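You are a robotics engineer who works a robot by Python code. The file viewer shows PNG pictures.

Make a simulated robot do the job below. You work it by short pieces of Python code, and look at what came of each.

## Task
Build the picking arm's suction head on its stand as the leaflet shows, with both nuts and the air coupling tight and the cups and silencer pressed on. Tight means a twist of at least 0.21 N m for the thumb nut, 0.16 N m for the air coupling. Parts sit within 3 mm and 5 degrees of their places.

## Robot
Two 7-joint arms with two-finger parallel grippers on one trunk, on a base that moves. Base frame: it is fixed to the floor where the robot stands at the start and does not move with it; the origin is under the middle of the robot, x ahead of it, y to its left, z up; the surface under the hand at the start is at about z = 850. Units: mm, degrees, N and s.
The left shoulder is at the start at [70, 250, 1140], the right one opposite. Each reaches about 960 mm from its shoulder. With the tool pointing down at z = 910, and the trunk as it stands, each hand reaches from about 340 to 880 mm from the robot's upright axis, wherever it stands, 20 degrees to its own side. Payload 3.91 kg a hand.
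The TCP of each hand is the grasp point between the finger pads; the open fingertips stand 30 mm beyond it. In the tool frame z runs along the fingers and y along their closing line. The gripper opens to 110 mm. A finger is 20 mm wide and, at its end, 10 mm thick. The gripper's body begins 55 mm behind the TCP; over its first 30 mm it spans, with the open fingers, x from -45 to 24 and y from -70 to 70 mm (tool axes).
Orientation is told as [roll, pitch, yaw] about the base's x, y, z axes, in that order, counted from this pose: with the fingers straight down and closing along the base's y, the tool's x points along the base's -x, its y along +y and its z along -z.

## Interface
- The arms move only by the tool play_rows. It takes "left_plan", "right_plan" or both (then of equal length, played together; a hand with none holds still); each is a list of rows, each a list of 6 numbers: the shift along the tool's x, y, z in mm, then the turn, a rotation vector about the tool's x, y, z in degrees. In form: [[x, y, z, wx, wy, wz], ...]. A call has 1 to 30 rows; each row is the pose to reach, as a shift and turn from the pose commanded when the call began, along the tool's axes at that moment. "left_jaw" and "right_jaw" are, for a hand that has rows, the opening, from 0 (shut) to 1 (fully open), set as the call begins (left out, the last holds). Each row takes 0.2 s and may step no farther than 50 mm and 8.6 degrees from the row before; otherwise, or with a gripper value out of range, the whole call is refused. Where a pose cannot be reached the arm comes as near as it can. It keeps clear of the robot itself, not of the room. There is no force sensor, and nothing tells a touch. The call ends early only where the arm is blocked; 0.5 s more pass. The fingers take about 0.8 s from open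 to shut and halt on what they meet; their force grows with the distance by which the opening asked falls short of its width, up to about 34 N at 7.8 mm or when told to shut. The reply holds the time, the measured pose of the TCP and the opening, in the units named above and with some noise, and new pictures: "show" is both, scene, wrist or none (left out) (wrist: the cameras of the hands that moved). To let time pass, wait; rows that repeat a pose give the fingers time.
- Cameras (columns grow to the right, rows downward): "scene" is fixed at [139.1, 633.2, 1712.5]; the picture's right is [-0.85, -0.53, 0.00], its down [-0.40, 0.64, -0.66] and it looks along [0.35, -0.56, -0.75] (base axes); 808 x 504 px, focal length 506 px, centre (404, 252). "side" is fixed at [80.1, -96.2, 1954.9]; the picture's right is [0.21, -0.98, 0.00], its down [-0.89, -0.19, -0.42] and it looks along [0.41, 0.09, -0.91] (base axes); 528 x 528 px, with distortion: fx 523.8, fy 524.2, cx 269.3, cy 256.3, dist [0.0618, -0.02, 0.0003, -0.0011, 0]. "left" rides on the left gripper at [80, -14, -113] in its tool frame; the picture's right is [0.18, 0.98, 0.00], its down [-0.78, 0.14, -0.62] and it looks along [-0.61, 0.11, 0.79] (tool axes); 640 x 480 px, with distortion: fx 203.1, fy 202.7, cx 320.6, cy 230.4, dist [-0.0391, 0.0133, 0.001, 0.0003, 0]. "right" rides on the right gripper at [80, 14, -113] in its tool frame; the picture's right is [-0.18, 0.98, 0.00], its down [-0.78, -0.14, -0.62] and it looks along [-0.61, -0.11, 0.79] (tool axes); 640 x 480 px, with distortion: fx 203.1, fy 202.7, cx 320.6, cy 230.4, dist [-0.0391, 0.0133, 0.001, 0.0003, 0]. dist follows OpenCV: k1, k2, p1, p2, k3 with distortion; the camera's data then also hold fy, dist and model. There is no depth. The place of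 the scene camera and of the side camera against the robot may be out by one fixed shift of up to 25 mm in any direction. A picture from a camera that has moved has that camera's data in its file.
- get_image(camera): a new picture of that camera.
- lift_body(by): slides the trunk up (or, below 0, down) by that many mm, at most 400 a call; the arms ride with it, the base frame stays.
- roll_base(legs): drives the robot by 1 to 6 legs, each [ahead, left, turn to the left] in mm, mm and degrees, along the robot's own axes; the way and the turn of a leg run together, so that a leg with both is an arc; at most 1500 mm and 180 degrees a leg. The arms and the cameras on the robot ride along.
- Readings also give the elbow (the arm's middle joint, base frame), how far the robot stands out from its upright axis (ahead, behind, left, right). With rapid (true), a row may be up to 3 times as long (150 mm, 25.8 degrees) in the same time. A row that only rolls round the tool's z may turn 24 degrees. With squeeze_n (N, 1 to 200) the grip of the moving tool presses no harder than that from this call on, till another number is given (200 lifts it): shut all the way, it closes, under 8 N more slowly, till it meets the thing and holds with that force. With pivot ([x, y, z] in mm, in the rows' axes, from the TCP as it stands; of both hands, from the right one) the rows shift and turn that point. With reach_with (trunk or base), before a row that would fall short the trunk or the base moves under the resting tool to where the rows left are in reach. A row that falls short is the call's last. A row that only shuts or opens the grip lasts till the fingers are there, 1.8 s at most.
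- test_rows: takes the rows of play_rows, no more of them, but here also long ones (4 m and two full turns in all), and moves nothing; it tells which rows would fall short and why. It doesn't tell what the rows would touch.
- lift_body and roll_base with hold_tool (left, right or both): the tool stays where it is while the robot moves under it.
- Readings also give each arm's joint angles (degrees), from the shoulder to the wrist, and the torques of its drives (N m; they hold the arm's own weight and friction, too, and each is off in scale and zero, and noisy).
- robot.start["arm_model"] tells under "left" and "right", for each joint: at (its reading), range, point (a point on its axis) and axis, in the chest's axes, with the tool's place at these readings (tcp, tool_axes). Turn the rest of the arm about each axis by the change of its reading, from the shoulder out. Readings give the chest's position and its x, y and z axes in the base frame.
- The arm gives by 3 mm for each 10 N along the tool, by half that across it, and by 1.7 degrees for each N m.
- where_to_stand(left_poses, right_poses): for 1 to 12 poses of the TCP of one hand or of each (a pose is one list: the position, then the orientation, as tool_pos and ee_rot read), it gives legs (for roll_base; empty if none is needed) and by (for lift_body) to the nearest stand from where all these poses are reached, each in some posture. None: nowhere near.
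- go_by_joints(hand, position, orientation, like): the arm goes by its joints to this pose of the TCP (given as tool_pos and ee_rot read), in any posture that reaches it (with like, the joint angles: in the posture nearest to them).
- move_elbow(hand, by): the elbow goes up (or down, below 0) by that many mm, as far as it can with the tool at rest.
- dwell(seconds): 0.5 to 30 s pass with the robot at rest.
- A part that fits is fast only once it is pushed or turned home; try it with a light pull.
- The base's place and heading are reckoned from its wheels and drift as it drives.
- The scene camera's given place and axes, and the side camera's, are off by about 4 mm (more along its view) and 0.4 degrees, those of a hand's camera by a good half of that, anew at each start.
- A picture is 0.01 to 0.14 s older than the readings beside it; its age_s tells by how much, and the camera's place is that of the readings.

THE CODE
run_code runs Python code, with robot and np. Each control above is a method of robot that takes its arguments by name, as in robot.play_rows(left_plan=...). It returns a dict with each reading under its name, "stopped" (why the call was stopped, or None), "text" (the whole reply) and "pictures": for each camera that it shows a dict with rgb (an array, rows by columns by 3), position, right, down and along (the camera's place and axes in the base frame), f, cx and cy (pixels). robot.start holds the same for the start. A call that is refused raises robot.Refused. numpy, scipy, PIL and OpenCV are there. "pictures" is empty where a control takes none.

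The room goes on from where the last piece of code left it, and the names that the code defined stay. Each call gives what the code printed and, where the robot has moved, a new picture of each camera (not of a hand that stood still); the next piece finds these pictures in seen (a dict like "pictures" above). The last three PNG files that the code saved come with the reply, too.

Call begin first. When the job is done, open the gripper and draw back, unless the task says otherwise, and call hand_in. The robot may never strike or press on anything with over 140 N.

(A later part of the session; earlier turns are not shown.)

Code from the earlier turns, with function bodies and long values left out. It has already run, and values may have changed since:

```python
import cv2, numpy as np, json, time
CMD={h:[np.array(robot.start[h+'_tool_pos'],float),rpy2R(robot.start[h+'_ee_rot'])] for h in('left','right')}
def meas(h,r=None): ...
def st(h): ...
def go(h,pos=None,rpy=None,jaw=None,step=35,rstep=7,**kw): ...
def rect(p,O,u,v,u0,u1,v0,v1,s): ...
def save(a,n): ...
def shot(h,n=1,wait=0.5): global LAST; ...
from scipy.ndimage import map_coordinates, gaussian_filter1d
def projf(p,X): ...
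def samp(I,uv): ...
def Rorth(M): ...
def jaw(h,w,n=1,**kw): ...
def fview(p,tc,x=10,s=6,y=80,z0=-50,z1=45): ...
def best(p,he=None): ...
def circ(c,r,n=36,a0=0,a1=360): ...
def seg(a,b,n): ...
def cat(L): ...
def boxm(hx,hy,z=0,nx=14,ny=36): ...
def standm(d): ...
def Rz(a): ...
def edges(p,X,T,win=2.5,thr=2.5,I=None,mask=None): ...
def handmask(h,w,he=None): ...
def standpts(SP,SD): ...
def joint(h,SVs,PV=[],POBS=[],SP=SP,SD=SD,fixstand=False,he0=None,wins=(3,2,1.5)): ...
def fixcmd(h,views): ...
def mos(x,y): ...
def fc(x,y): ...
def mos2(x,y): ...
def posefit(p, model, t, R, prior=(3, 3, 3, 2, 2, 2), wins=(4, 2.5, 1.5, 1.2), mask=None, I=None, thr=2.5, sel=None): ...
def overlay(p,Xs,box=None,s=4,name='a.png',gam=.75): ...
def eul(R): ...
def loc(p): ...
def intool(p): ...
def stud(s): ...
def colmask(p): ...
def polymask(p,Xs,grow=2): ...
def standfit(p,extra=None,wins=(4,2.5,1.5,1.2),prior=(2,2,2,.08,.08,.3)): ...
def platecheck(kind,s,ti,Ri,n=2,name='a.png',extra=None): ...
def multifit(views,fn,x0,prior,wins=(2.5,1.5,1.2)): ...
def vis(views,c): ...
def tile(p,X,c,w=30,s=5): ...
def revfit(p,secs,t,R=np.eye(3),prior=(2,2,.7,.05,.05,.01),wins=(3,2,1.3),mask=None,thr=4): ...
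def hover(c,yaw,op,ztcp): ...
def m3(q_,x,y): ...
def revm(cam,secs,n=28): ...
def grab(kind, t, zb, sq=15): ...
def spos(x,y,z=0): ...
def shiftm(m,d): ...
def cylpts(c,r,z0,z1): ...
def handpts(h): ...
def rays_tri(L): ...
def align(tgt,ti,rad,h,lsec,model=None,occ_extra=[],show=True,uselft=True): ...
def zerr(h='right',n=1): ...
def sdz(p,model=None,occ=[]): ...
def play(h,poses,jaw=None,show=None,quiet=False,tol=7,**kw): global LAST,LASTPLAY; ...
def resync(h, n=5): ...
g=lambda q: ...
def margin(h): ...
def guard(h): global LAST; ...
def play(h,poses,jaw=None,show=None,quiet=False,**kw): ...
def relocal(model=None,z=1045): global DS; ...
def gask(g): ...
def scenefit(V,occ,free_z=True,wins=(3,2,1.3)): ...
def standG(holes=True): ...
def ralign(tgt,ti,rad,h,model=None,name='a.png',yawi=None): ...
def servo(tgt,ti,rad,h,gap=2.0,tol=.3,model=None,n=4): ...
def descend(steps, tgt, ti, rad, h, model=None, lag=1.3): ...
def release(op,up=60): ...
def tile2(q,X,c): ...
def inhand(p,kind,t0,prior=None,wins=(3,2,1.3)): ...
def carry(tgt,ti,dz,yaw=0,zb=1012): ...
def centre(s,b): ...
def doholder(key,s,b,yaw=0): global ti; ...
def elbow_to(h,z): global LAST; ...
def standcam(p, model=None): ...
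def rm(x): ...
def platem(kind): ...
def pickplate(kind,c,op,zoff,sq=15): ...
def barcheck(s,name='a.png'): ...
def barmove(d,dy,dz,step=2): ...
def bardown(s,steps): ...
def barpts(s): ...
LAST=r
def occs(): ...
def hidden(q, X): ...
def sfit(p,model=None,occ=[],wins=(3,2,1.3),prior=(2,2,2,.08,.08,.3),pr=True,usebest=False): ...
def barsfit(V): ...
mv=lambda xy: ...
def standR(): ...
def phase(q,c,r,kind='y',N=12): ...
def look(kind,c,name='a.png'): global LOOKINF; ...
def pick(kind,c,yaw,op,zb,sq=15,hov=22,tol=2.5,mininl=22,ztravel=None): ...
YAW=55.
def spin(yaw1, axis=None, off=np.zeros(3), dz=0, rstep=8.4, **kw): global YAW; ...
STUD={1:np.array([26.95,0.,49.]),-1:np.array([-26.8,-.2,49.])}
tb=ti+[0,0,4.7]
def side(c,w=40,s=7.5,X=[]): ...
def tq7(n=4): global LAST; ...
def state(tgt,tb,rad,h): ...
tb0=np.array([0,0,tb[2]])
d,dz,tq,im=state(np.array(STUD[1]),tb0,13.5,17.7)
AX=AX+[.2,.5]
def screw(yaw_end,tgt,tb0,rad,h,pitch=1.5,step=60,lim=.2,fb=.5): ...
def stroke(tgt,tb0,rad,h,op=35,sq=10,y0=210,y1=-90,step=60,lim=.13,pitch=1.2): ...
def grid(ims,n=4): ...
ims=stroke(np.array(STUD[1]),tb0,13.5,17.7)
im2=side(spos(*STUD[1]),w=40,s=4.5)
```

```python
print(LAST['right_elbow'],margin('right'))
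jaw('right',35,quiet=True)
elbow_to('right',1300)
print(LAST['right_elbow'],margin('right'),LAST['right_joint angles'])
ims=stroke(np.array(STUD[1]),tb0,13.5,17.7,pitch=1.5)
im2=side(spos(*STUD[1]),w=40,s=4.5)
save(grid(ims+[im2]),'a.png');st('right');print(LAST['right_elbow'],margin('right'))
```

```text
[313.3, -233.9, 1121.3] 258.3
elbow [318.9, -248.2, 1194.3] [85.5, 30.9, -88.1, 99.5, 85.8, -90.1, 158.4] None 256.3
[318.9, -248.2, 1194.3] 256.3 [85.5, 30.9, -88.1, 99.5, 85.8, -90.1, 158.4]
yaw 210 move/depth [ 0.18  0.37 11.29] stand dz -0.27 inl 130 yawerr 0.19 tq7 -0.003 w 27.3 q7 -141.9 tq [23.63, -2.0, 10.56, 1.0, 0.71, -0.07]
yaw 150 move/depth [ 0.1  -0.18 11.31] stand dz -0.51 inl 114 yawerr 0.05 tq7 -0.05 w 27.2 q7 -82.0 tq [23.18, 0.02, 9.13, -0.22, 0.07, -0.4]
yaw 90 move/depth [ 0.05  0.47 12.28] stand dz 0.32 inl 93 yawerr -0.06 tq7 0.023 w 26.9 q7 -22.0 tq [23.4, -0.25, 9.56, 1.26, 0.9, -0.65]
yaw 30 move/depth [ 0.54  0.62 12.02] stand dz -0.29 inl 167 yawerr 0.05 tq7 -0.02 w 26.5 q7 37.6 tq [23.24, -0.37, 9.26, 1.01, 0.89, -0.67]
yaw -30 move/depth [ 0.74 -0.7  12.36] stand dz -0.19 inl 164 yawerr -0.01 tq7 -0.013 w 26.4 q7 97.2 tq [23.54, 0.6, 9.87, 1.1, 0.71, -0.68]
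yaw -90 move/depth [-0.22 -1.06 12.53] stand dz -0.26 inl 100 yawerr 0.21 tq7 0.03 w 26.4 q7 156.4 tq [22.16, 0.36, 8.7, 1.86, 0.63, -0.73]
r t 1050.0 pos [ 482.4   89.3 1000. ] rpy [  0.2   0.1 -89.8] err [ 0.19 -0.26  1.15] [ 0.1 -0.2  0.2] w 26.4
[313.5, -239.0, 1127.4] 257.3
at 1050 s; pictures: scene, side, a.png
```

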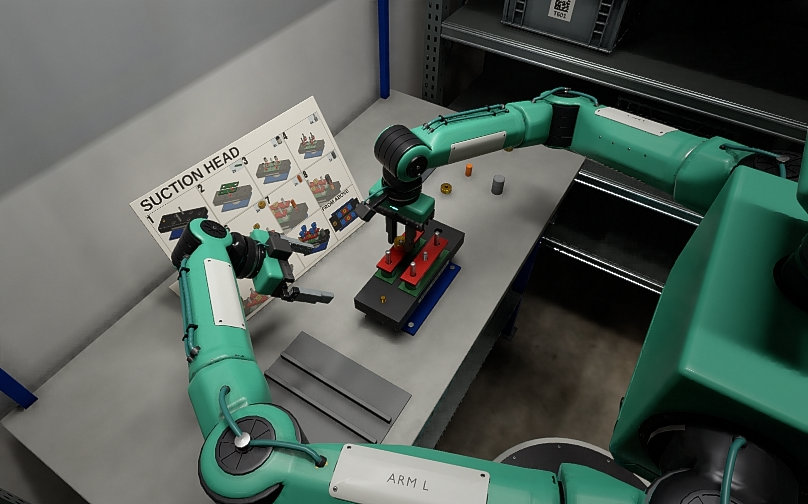

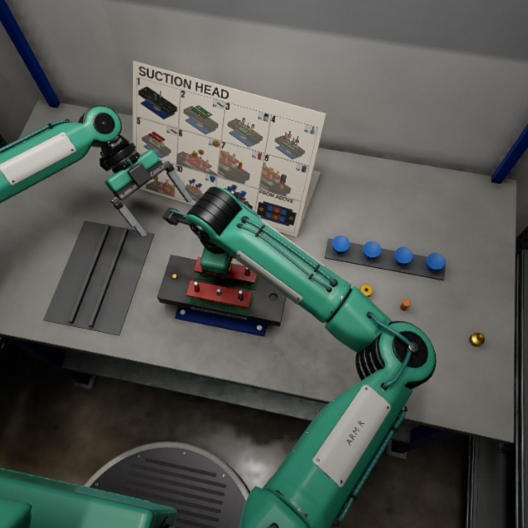

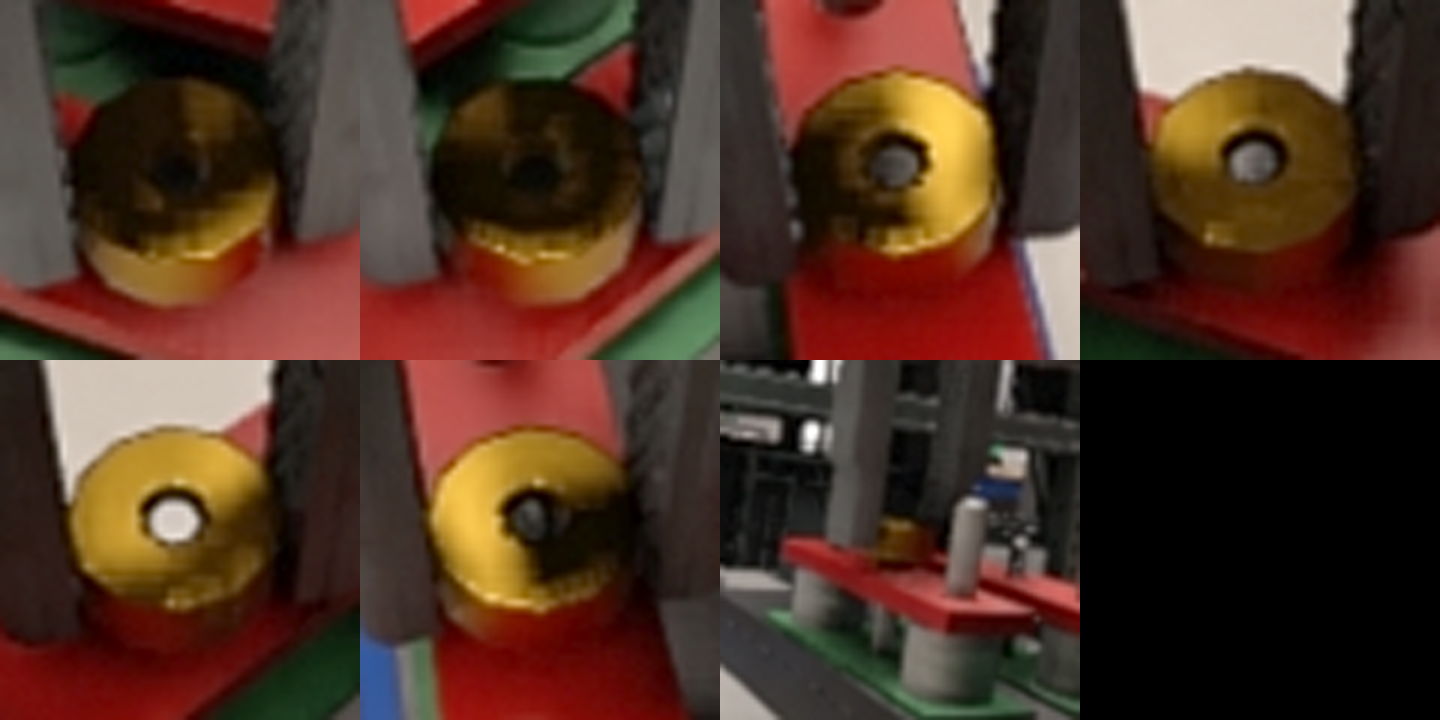

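```python
ims=stroke(np.array(STUD[1]),tb0,13.5,17.7,pitch=1.5)
im2=side(spos(*STUD[1]),w=40,s=4.5)
save(grid(ims+[im2]),'a.png');st('right');print(LAST['right_elbow'],margin('right'))
```

```text
yaw 210 move/depth [ 0.65  0.58 12.68] stand dz -0.18 inl 136 yawerr -0.1 tq7 -0.023 w 27.1 q7 -141.9 tq [24.45, -1.67, 9.75, 1.56, 0.65, 0.03]
yaw 150 move/depth [ 0.56 -0.57 12.59] stand dz -0.56 inl 115 yawerr -0.19 tq7 0.007 w 27.1 q7 -81.9 tq [24.56, 0.52, 10.55, -0.3, -0.08, -0.43]
yaw 90 move/depth [ 0.04  0.99 13.58] stand dz 0.32 inl 98 yawerr -0.14 tq7 -0.027 w 26.4 q7 -22.2 tq [23.58, -0.61, 9.89, 1.8, 0.82, -0.35]
yaw 30 move/depth [ 0.73  0.76 13.22] stand dz -0.36 inl 164 yawerr -0.25 tq7 -0.0 w 26.5 q7 37.5 tq [22.87, -2.28, 8.57, 1.65, 0.66, 0.04]
yaw -30 move/depth [ 0.78 -0.7  13.66] stand dz -0.15 inl 164 yawerr 0.01 tq7 -0.07 w 26.5 q7 96.8 tq [24.33, 0.58, 10.53, 0.3, 0.1, -0.31]
yaw -90 move/depth [-0.26 -0.45 13.38] stand dz -0.68 inl 90 yawerr -0.23 tq7 0.077 w 26.8 q7 156.2 tq [23.78, 0.57, 9.67, 1.92, 0.5, -0.67]
r t 1076.4 pos [482.6  89.8 998.4] rpy [  0.3   0.  -90.3] err [0.39 0.24 0.82] [-0.  -0.3 -0.3] w 26.7
[313.4, -234.1, 1116.2] 259.3
at 1076 s; pictures: scene, side, a.png
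```

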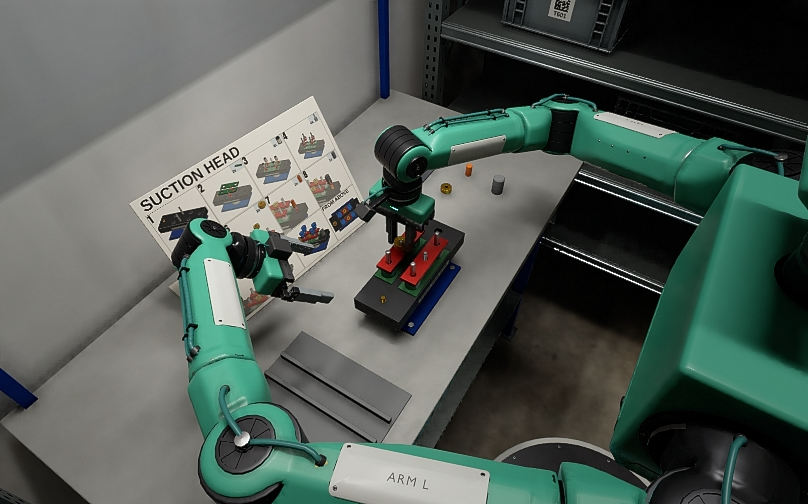

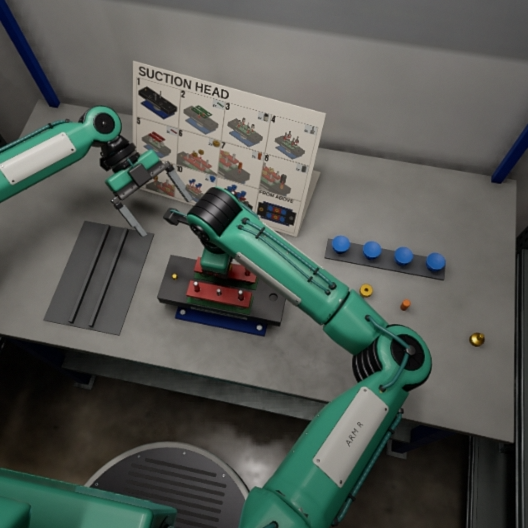

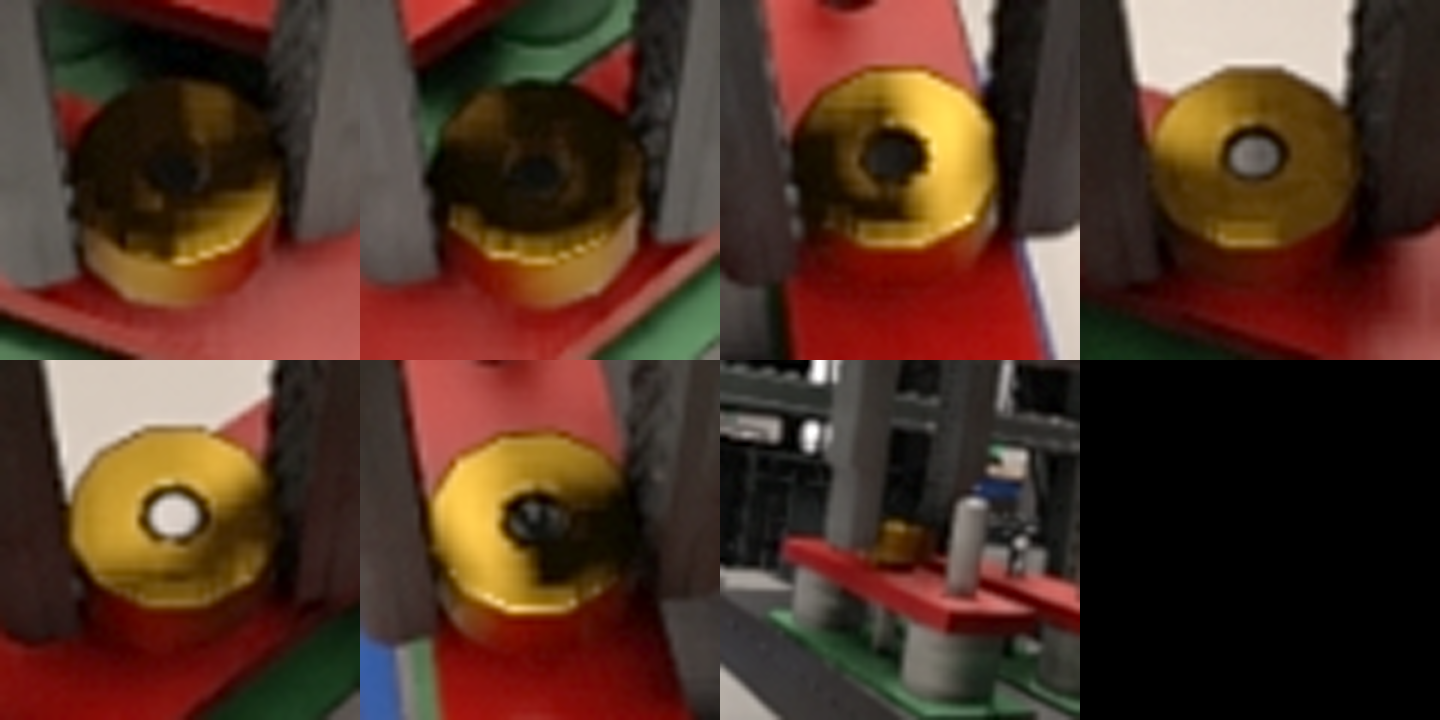

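```python
print(tq7(8))
ims=stroke(np.array(STUD[1]),tb0,13.5,17.7,pitch=1.2,step=30,lim=.12)
im2=side(spos(*STUD[1]),w=40,s=4.5)
save(grid(ims+[im2]),'a.png');st('right');print(LAST['right_elbow'],margin('right'))
```

```text
0.04625
yaw 210 move/depth [ 0.37  0.44 14.23] stand dz 0.11 inl 134 yawerr -0.27 tq7 0.01 w 27.3 q7 -141.8 tq [23.32, -0.84, 10.66, 0.13, 0.55, 0.06]
yaw 180 move/depth [ 0.49  0.04 14.35] stand dz 0.01 inl 158 yawerr 0.14 tq7 0.04 w 26.3 q7 -112.1 tq [24.51, 0.01, 9.94, 0.1, 0.07, -0.38]
yaw 150 move/depth [-0.53  0.05 13.93] stand dz -0.57 inl 111 yawerr 0.01 tq7 0.017 w 27.3 q7 -82.2 tq [24.2, -0.37, 9.92, 1.16, 0.43, -0.43]
yaw 120 move/depth [ 0.32 -0.29 14.82] stand dz 0.34 inl 95 yawerr -0.11 tq7 0.067 w 26.9 q7 -52.2 tq [22.49, 1.3, 9.3, 1.2, 0.63, -0.96]
yaw 90 move/depth [ 0.04  0.56 15.23] stand dz 0.5 inl 90 yawerr -0.14 tq7 -0.053 w 26.6 q7 -22.1 tq [23.76, -1.16, 10.18, 1.17, 0.89, -0.43]
yaw 60 move/depth [ 0.29  1.12 15.23] stand dz 0.21 inl 132 yawerr -0.0 tq7 -0.047 w 27.0 q7 7.6 tq [23.92, -1.38, 9.31, 1.04, 0.74, -0.21]
yaw 30 move/depth [ 1.06  0.92 14.9 ] stand dz -0.35 inl 160 yawerr 0.17 tq7 0.003 w 27.7 q7 37.2 tq [23.82, -1.45, 10.32, 1.36, 0.74, 0.17]
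yaw 0 move/depth [ 1.95 -0.09 15.3 ] stand dz 0.0 inl 151 yawerr 0.03 tq7 0.063 w 27.4 q7 67.0 tq [24.35, 0.35, 10.11, 0.55, -0.11, -0.23]
yaw -30 move/depth [ 0.76 -0.68 15.06] stand dz -0.35 inl 159 yawerr 0.02 tq7 0.01 w 26.6 q7 96.7 tq [23.47, 0.23, 9.59, 1.36, 0.41, -0.53]
yaw -60 move/depth [ 0.73 -1.47 15.5 ] stand dz -0.01 inl 105 yawerr -0.22 tq7 -0.033 w 26.7 q7 126.7 tq [22.44, 1.19, 9.67, 2.04, 0.55, -0.91]
yaw -90 move/depth [-0.12 -0.13 15.7 ] stand dz 0.07 inl 89 yawerr -0.14 tq7 0.02 w 27.3 q7 156.1 tq [23.01, -0.53, 9.41, 2.78, 1.09, -0.51]
r t 1119.1 pos [483.5  88.7 997.1] rpy [  0.    0.  -90.2] err [ 1.29 -0.86  1.09] [ 0.   0.  -0.2] w 27.3
[312.5, -236.1, 1112.7] 258.3
at 1119 s; pictures: scene, side, a.png
```

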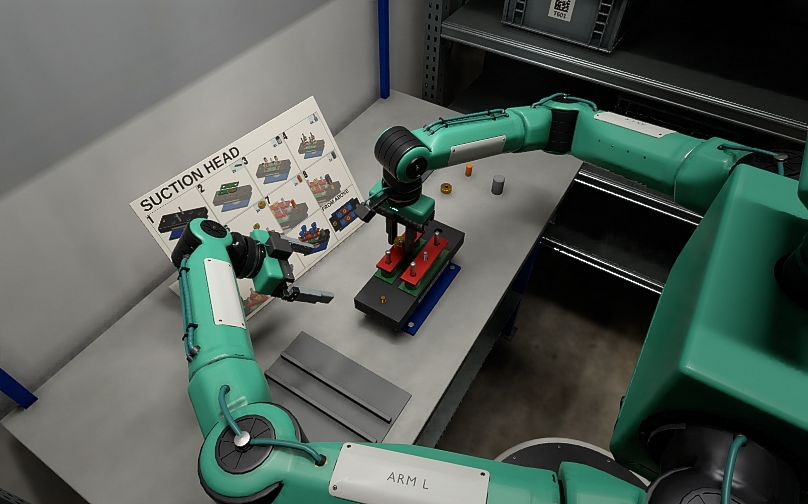

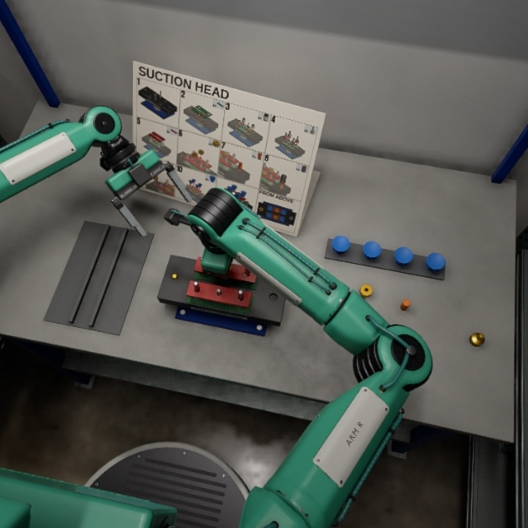

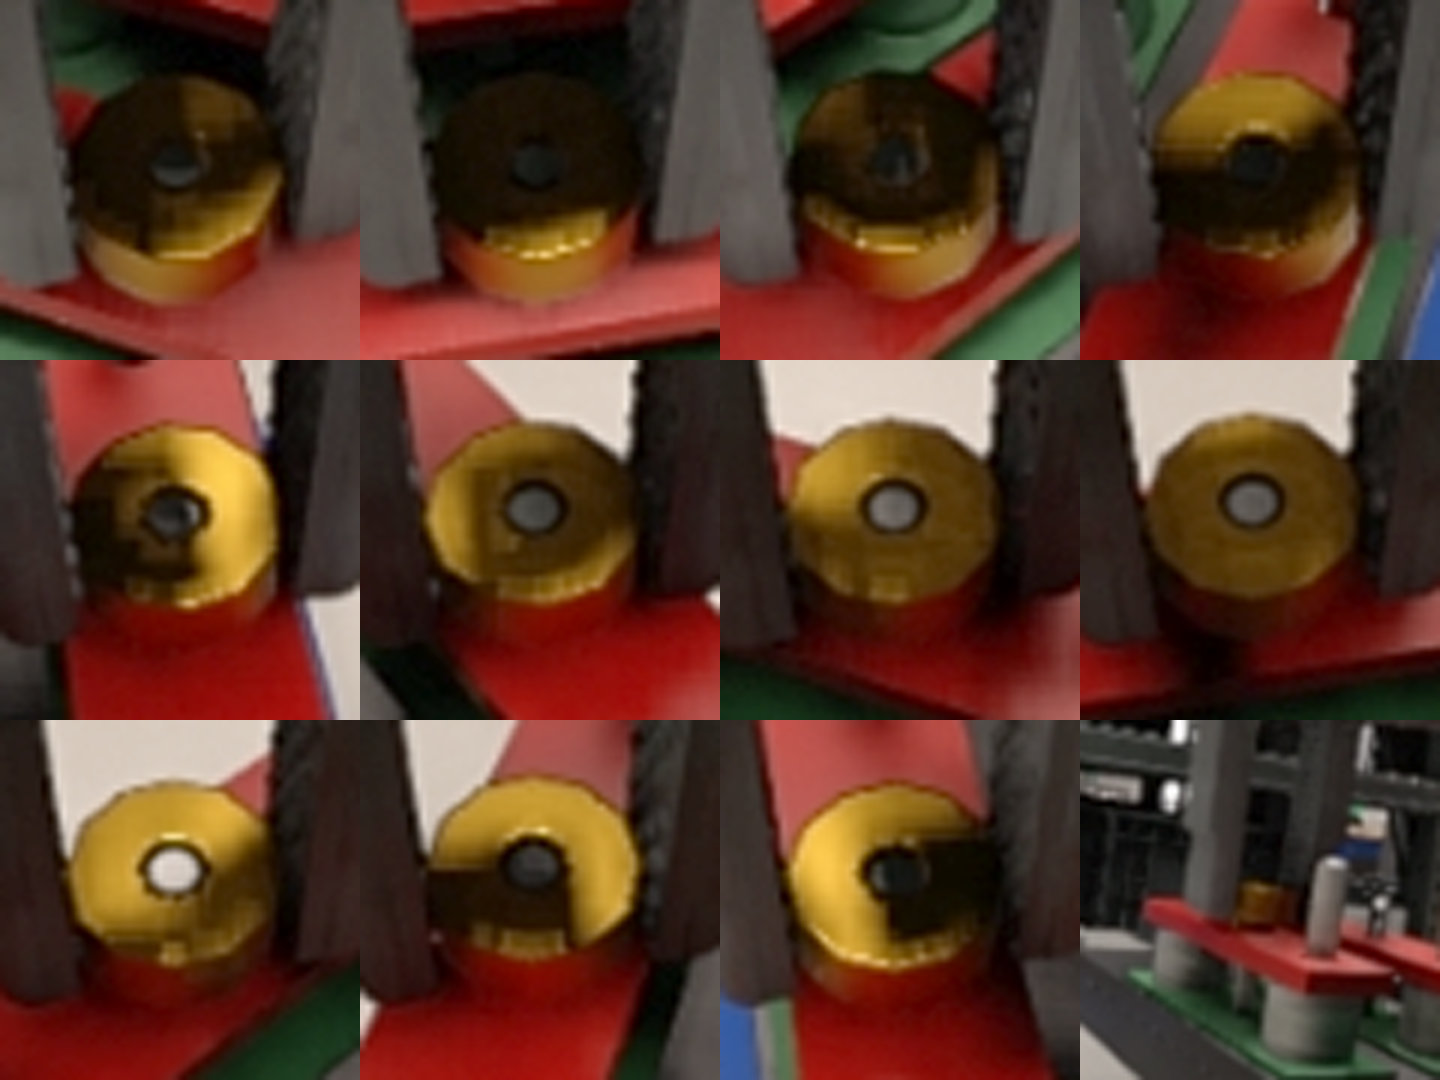

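```python
def nutphase(s,ztop=51.3,r=13.4,p=None,tgt=None):
    p=p or shot('right',2);tp,Rp=loc(p)['loc']
    tgt=np.array([*STUD[s][:2],ztop]) if tgt is None else tgt
    q,t,R,inf=sfit(p,occ=[cylpts(spos(tgt[0],tgt[1],tgt[2]-18),13.5,0,18)]+occs(),pr=False)
    c=t+R@tgt
    # refine the centre from the outline, then take the 12-fold phase
    th=np.radians(np.arange(0,360,2.));D=np.stack([np.cos(th),np.sin(th),0*th],-1);rs=r+np.arange(-2,2,.05)
    P=projf(q,c+D[:,None]*rs[None,:,None])
    v=np.stack([samp(q['rgb'][...,k].astype(float),P) for k in range(3)],-1)
    g=np.linalg.norm(gaussian_filter1d(v,6,axis=1,order=1,mode='nearest'),axis=-1);rr=rs[g.argmax(1)];wt=np.sqrt(g.max(1))
    A=np.stack([np.ones_like(th)]+[f(k*th) for k in(1,2,12) for f in(np.cos,np.sin)],1)
    w=wt.copy()
    for it in range(6):
        x=np.linalg.lstsq(A*w[:,None],rr*w,rcond=None)[0];res=rr-A@x;w=wt/np.sqrt(1+(res/.25)**2)
    z=x[5]+1j*x[6]
    ph=(np.degrees(np.angle(z))/12+15)%30
    im=rect(q,c+[20,20,0],np.array([0,-1.,0]),np.array([-1.,0,0]),0,40,0,40,8)
    return ph,abs(z),x[0],np.asarray(im)
jaw('right',35,quiet=True)
spin(60,axis=AX,rstep=20)
ph,a,r0,im=nutphase(1);print(ph,a,r0);ims=[im]
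jaw('right',0,squeeze_n=10,quiet=True)
for i in range(7):
    spin(YAW-6,axis=AX)
    t0=LASTPLAY['right_joint torques'][6];w0=LASTPLAY['right_width']
    ph,a,r0,im=nutphase(1);ims.append(im)
    print(YAW,'tq',t0,LAST['right_joint torques'][6],'w',w0,LAST['right_width'],'phase',round(ph,1),round(a,2),round(r0,2),'rel',round((ph-YAW)%30,1))
save(grid(ims),'a.png')
```

```text
3.6333946641700887 0.11162517250573788 13.458636956697362
54 tq 0.05 0.08 w 27.5 27.3 phase 5.0 0.14 13.41 rel 11.0
48 tq 0.0 0.01 w 26.9 26.8 phase 5.0 0.14 13.34 rel 17.0
42 tq 0.07 -0.06 w 26.4 26.6 phase 5.4 0.17 13.36 rel 23.4
36 tq 0.1 0.09 w 27.2 27.0 phase 3.9 0.19 13.48 rel 27.9
30 tq 0.1 0.09 w 27.4 27.4 phase 3.2 0.13 13.56 rel 3.2
24 tq 0.06 -0.08 w 27.6 27.4 phase 2.5 0.14 13.58 rel 8.5
18 tq -0.05 0.05 w 27.4 27.2 phase 3.1 0.16 13.6 rel 15.1
at 1131 s; pictures: scene, right, side, a.png
```

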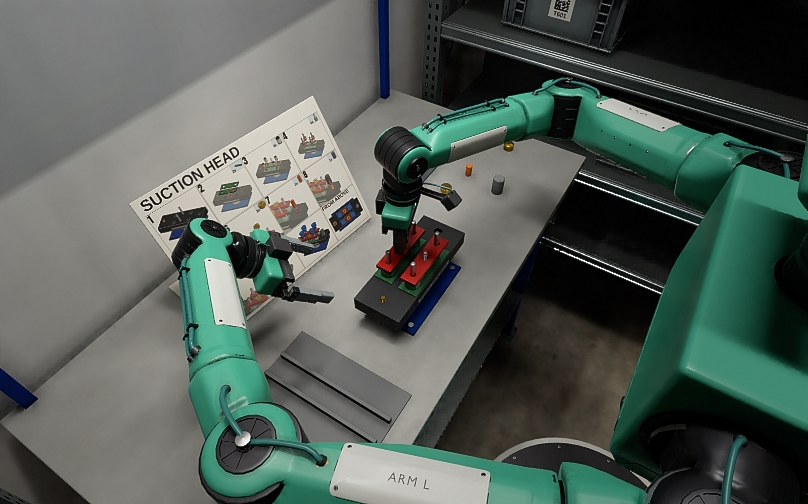

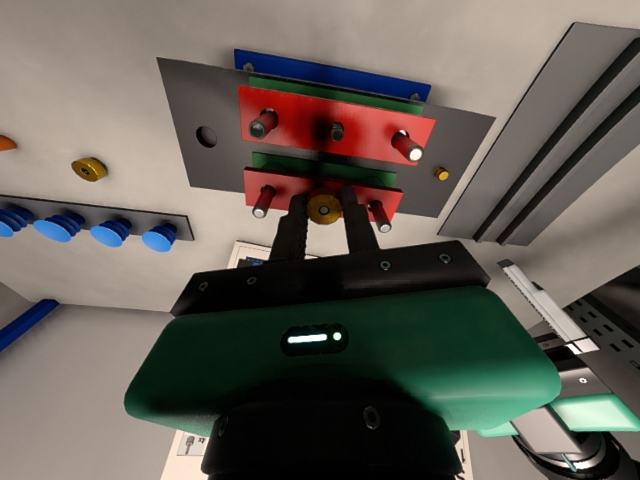

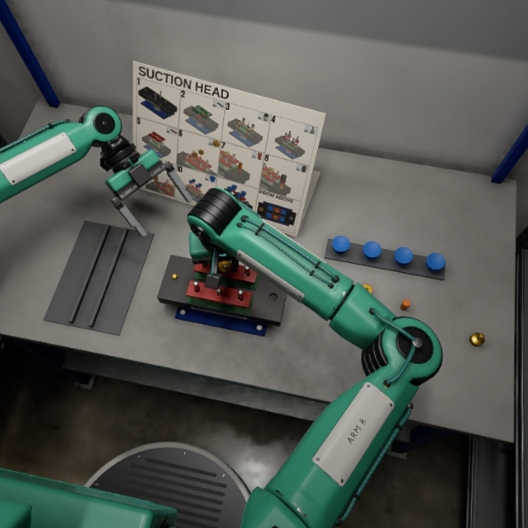

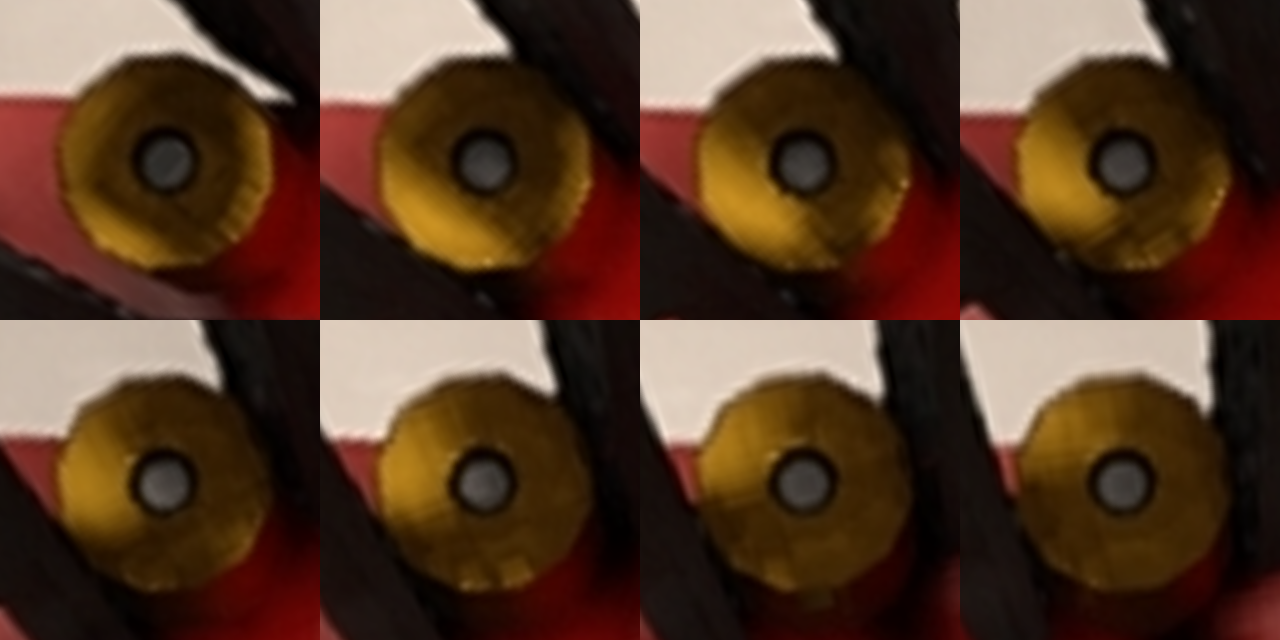

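```python
def tighten(s,sq,y0=60,n=8,step=6,op=35,**kw):
    jaw('right',op,quiet=True)
    spin(y0,axis=AX,rstep=20)
    ph,a,r0,im=nutphase(s,**kw);print('open phase',round(ph,1),round(a,2));ims=[im]
    jaw('right',0,squeeze_n=sq,quiet=True);print('gripped w',LAST['right_width'],'tq',round(tq7(3),3))
    for i in range(n):
        spin(YAW-step,axis=AX)
        t0=LASTPLAY['right_joint torques'][6];w0=LASTPLAY['right_width']
        ph,a,r0,im=nutphase(s,**kw);ims.append(im);t1=LAST['right_joint torques'][6]
        print(YAW,'tq',t0,t1,round(tq7(2),2),'w',w0,LAST['right_width'],'phase',round(ph,1),round(a,2),round(r0,2),'rel',round((ph-YAW)%30,1),'yawerr',round(eul(meas('right')[1]@CMD['right'][1].T)[2],2))
        if max(t0,t1)>.6: break
    return ims
ims=tighten(1,20,n=11)
save(grid(ims),'a.png')
```

```text
open phase 3.2 0.15
gripped w 27.3 tq -0.063
54 tq 0.03 0.09 0.0 w 27.2 27.1 phase 4.2 0.14 13.41 rel 10.2 yawerr 0.2
48 tq -0.02 -0.01 -0.03 w 26.7 26.5 phase 4.7 0.15 13.31 rel 16.7 yawerr -0.1
42 tq 0.21 0.11 0.04 w 26.3 26.2 phase 2.3 0.13 13.37 rel 20.3 yawerr 0.1
36 tq 0.15 0.05 0.08 w 26.2 26.2 phase 26.3 0.13 13.44 rel 20.3 yawerr -0.0
30 tq 0.23 0.09 0.08 w 26.2 26.2 phase 21.2 0.15 13.56 rel 21.2 yawerr 0.3
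24 tq 0.13 0.03 0.05 w 26.2 26.2 phase 15.6 0.15 13.6 rel 21.6 yawerr 0.1
18 tq 0.33 0.07 0.14 w 26.3 26.2 phase 8.6 0.16 13.6 rel 20.6 yawerr -0.0
12 tq 0.23 0.19 0.08 w 26.2 26.2 phase 4.0 0.16 13.54 rel 22.0 yawerr 0.1
6 tq 0.25 0.03 0.09 w 26.2 26.2 phase 27.7 0.17 13.54 rel 21.7 yawerr 0.1
0 tq 0.24 0.08 0.06 w 26.2 26.2 phase 21.6 0.17 13.52 rel 21.6 yawerr 0.0
-6 tq 0.25 0.01 0.12 w 26.3 26.2 phase 16.0 0.18 13.58 rel 22.0 yawerr 0.1
at 1158 s; pictures: scene, right, side, a.png
```

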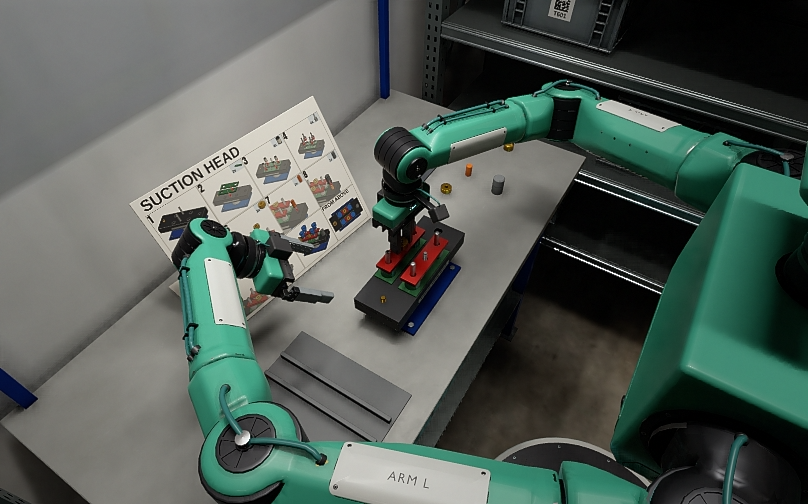

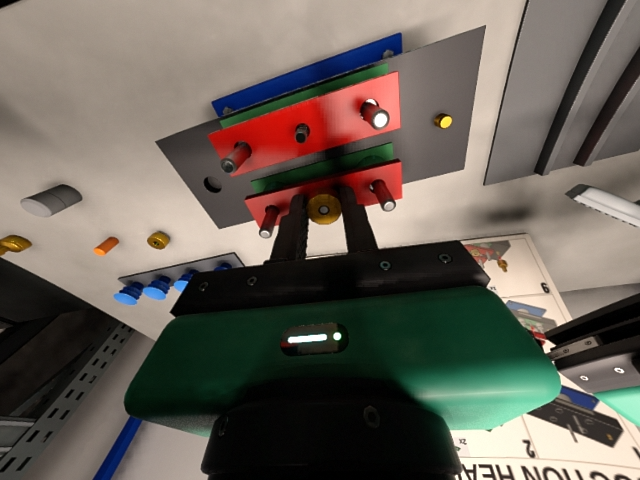

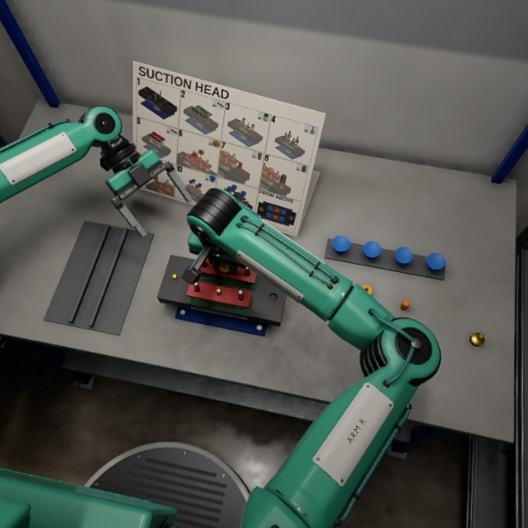

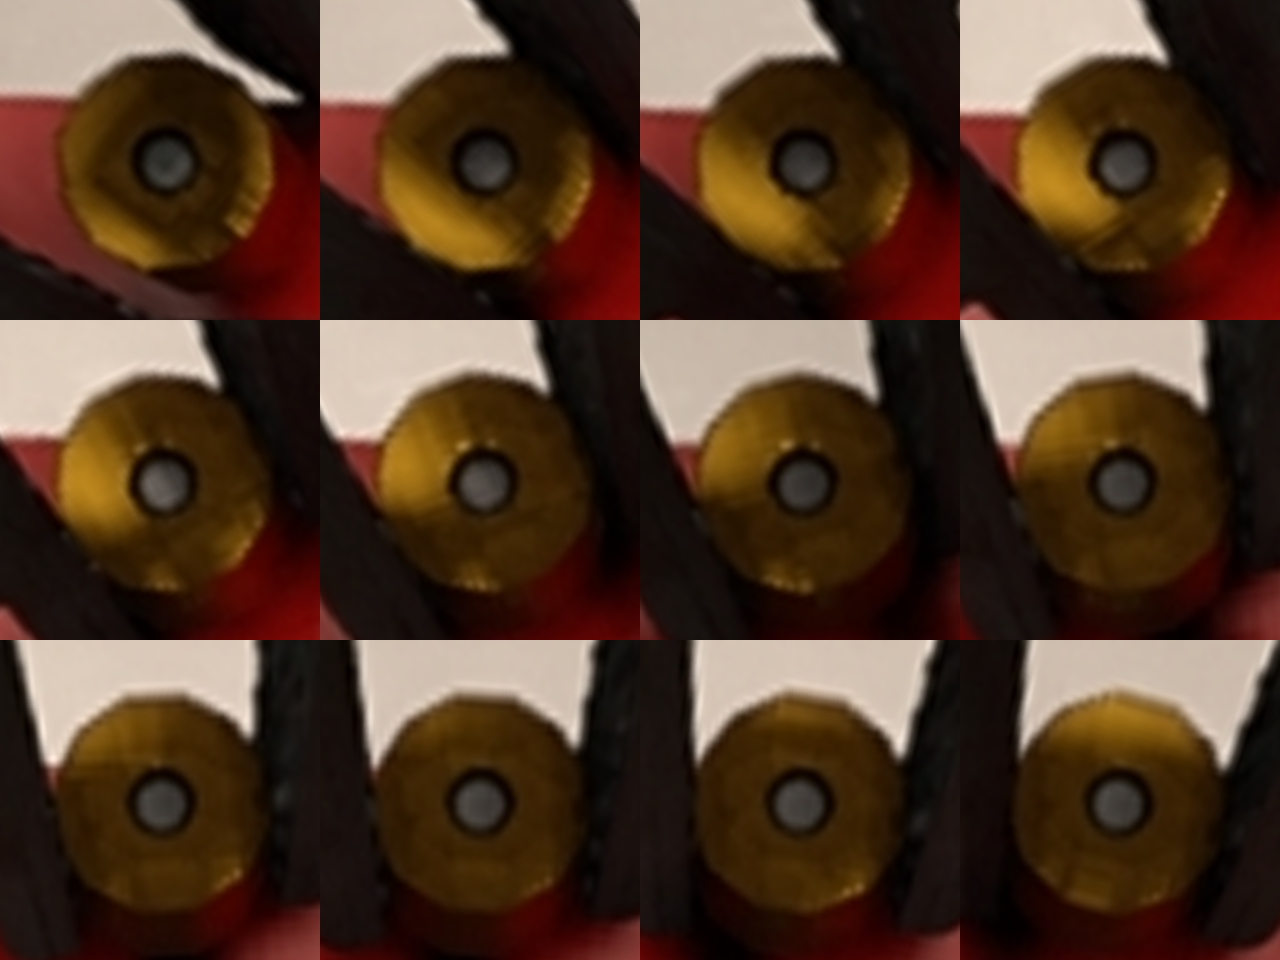

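```python
def more(s,n=8,step=6,lim=.55,**kw):
    ims=[]
    for i in range(n):
        spin(YAW-step,axis=AX)
        t0=LASTPLAY['right_joint torques'][6];w0=LASTPLAY['right_width']
        ph,a,r0,im=nutphase(s,**kw);ims.append(im);t1=LAST['right_joint torques'][6]
        print(YAW,'tq',t0,t1,'w',w0,LAST['right_width'],'phase',round(ph,1),round(a,2),round(r0,2),'rel',round((ph-YAW)%30,1))
        if max(t0,t1)>lim: break
    return ims
ims=more(1,n=10,step=7)
save(grid(ims),'a.png')
```

```text
-13 tq 0.32 0.22 w 26.3 26.2 phase 9.2 0.17 13.66 rel 22.2
-20 tq 0.25 0.17 w 26.3 26.3 phase 2.3 0.15 13.6 rel 22.3
-27 tq 0.33 0.21 w 26.3 26.3 phase 26.2 0.12 13.36 rel 23.2
-34 tq 0.34 0.15 w 26.3 26.3 phase 20.5 0.14 13.32 rel 24.5
-41 tq 0.38 0.15 w 26.3 26.3 phase 15.2 0.12 13.24 rel 26.2
-48 tq 0.3 0.13 w 26.6 26.5 phase 11.6 0.13 13.26 rel 29.6
-55 tq 0.18 0.06 w 27.0 27.0 phase 7.1 0.18 13.36 rel 2.1
-62 tq 0.17 0.12 w 27.3 27.0 phase 8.1 0.18 13.31 rel 10.1
-69 tq 0.03 0.1 w 27.0 26.9 phase 13.8 0.18 13.37 rel 22.8
-76 tq 0.17 0.05 w 26.4 26.0 phase 13.2 0.02 13.01 rel 29.2
at 1169 s; pictures: scene, right, side, a.png
```

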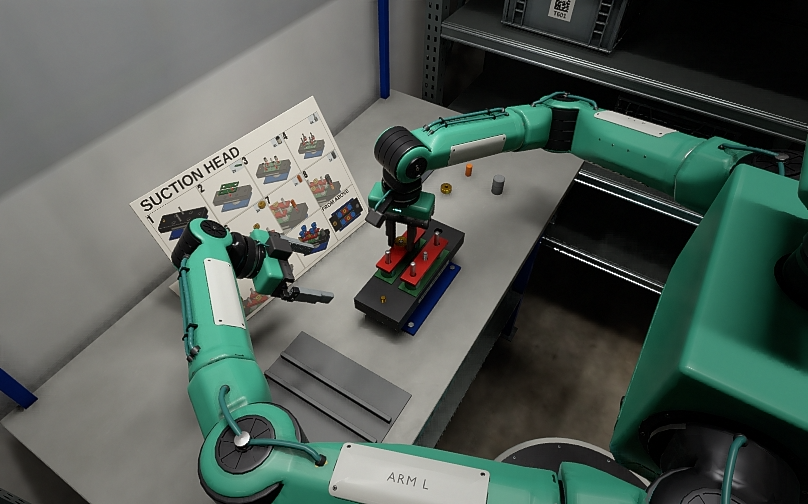

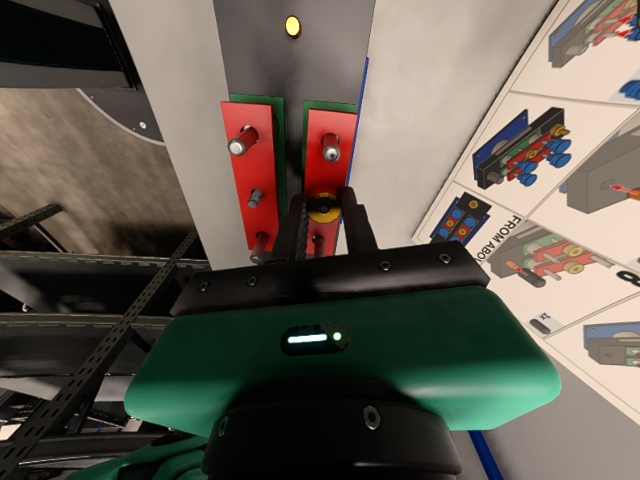

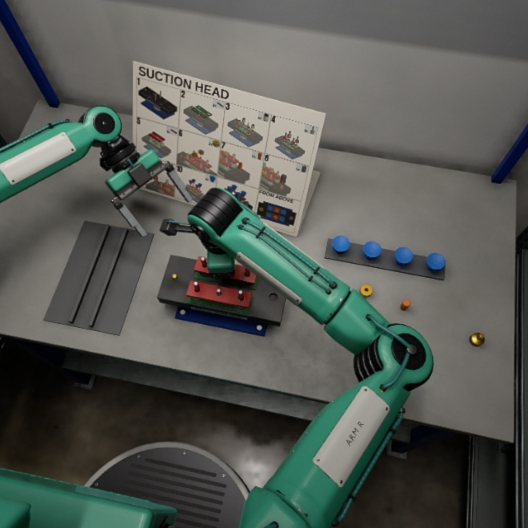

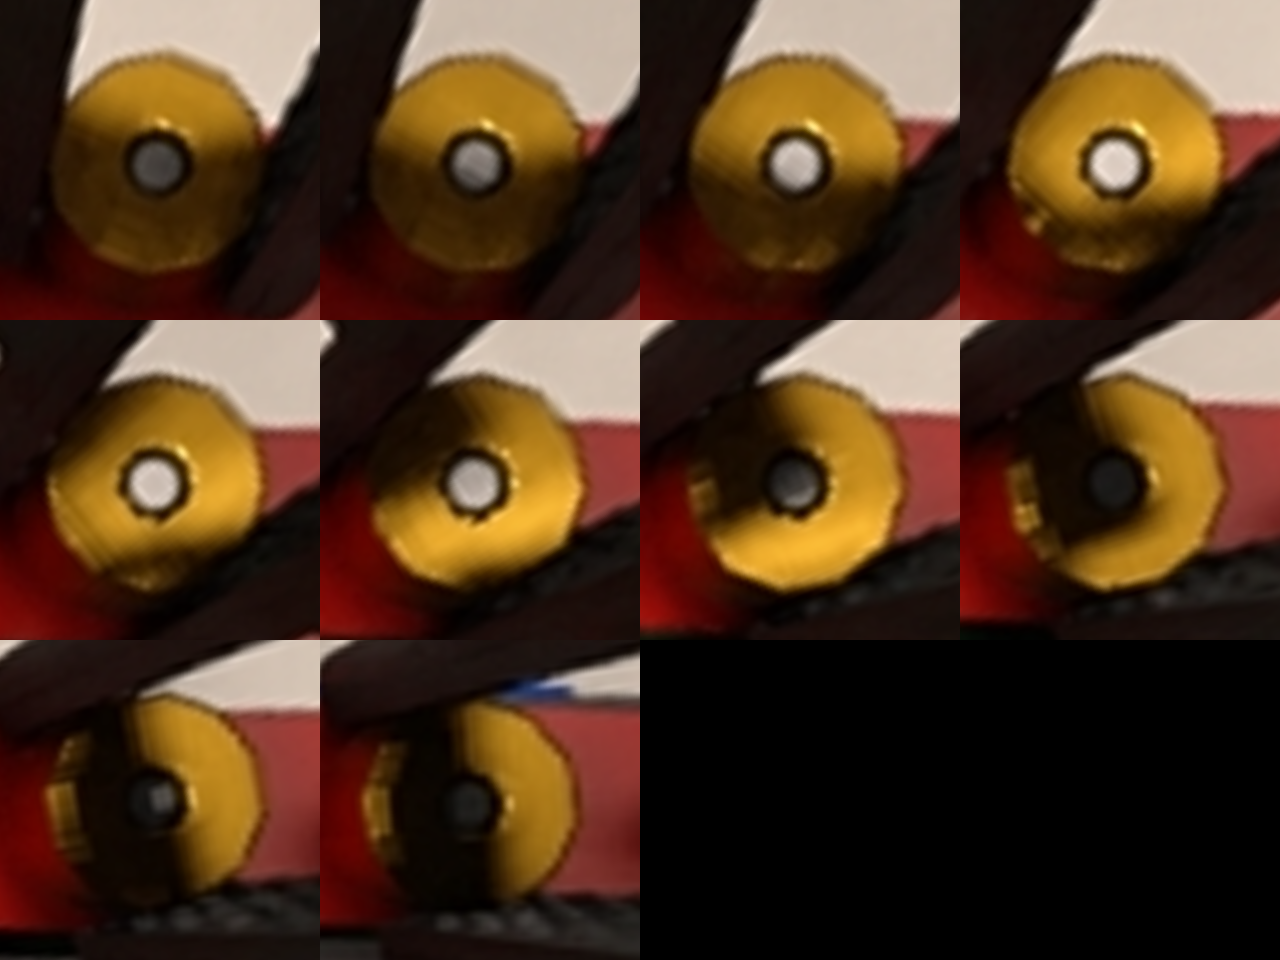

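```python
jaw('right',35,quiet=True)
spin(70,axis=AX,rstep=20)
v=[]
for i in range(12):
    spin(YAW-7,axis=AX);v.append(LASTPLAY['right_joint torques'][6])
print(v,np.mean(v),np.std(v))
print(nutphase(1)[:3],YAW)
```

```text
[-0.04, -0.02, 0.0, -0.06, 0.07, -0.09, -0.02, -0.03, -0.11, -0.01, -0.01, 0.11] -0.0175 0.05818433351570392
(np.float64(9.175567678021558), np.float64(0.16732834088672977), np.float64(13.598132910763296)) -14
at 1180 s; pictures: scene, right, side
```

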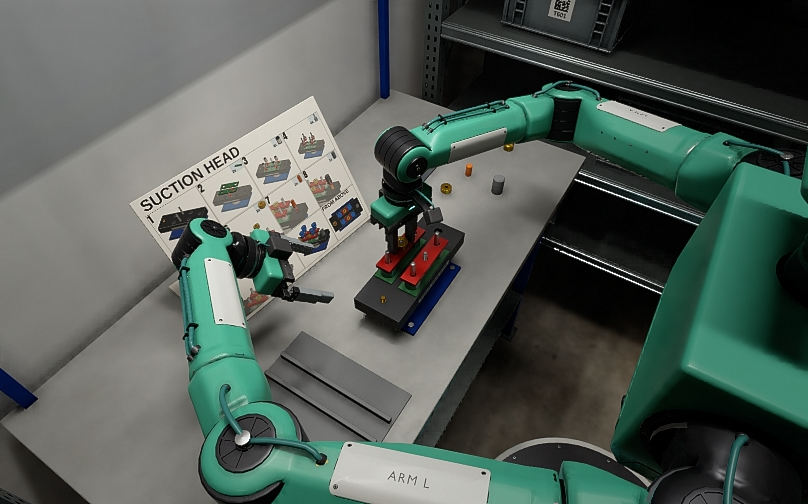

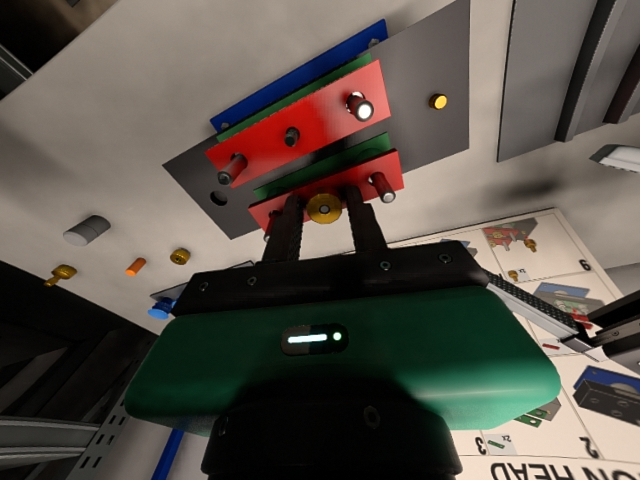

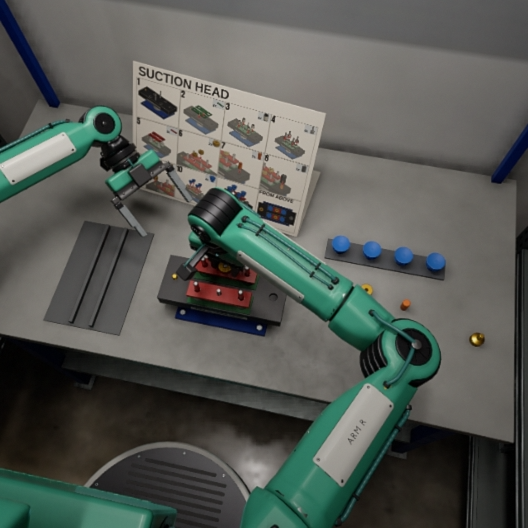

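```python
jaw('right',35,quiet=True)
spin(48,axis=AX,rstep=20)
print(nutphase(1)[:3])
jaw('right',0,squeeze_n=28,quiet=True)
ims=more(1,n=6,step=6,lim=.5)
jaw('right',35,quiet=True)
print(nutphase(1)[:3])
im2=side(spos(*STUD[1]),w=40,s=4)
save(grid(ims+[im2]),'a.png')
```

```text
(np.float64(8.542287597982824), np.float64(0.1594149141118235), np.float64(13.341224140727103))
42 tq 0.01 0.06 w 27.0 26.8 phase 9.2 0.18 13.37 rel 27.2
36 tq 0.0 -0.01 w 26.6 26.3 phase 8.3 0.18 13.39 rel 2.3
30 tq 0.17 0.17 w 26.2 26.1 phase 8.5 0.12 13.46 rel 8.5
24 tq 0.35 0.18 w 26.2 26.1 phase 3.7 0.16 13.55 rel 9.7
18 tq 0.35 0.18 w 26.2 26.1 phase 27.8 0.19 13.57 rel 9.8
12 tq 0.45 0.22 w 26.2 26.2 phase 22.4 0.16 13.56 rel 10.4
(np.float64(23.420292706023837), np.float64(0.17538683580745898), np.float64(13.573148955792014))
at 1190 s; pictures: scene, right, side, a.png
```

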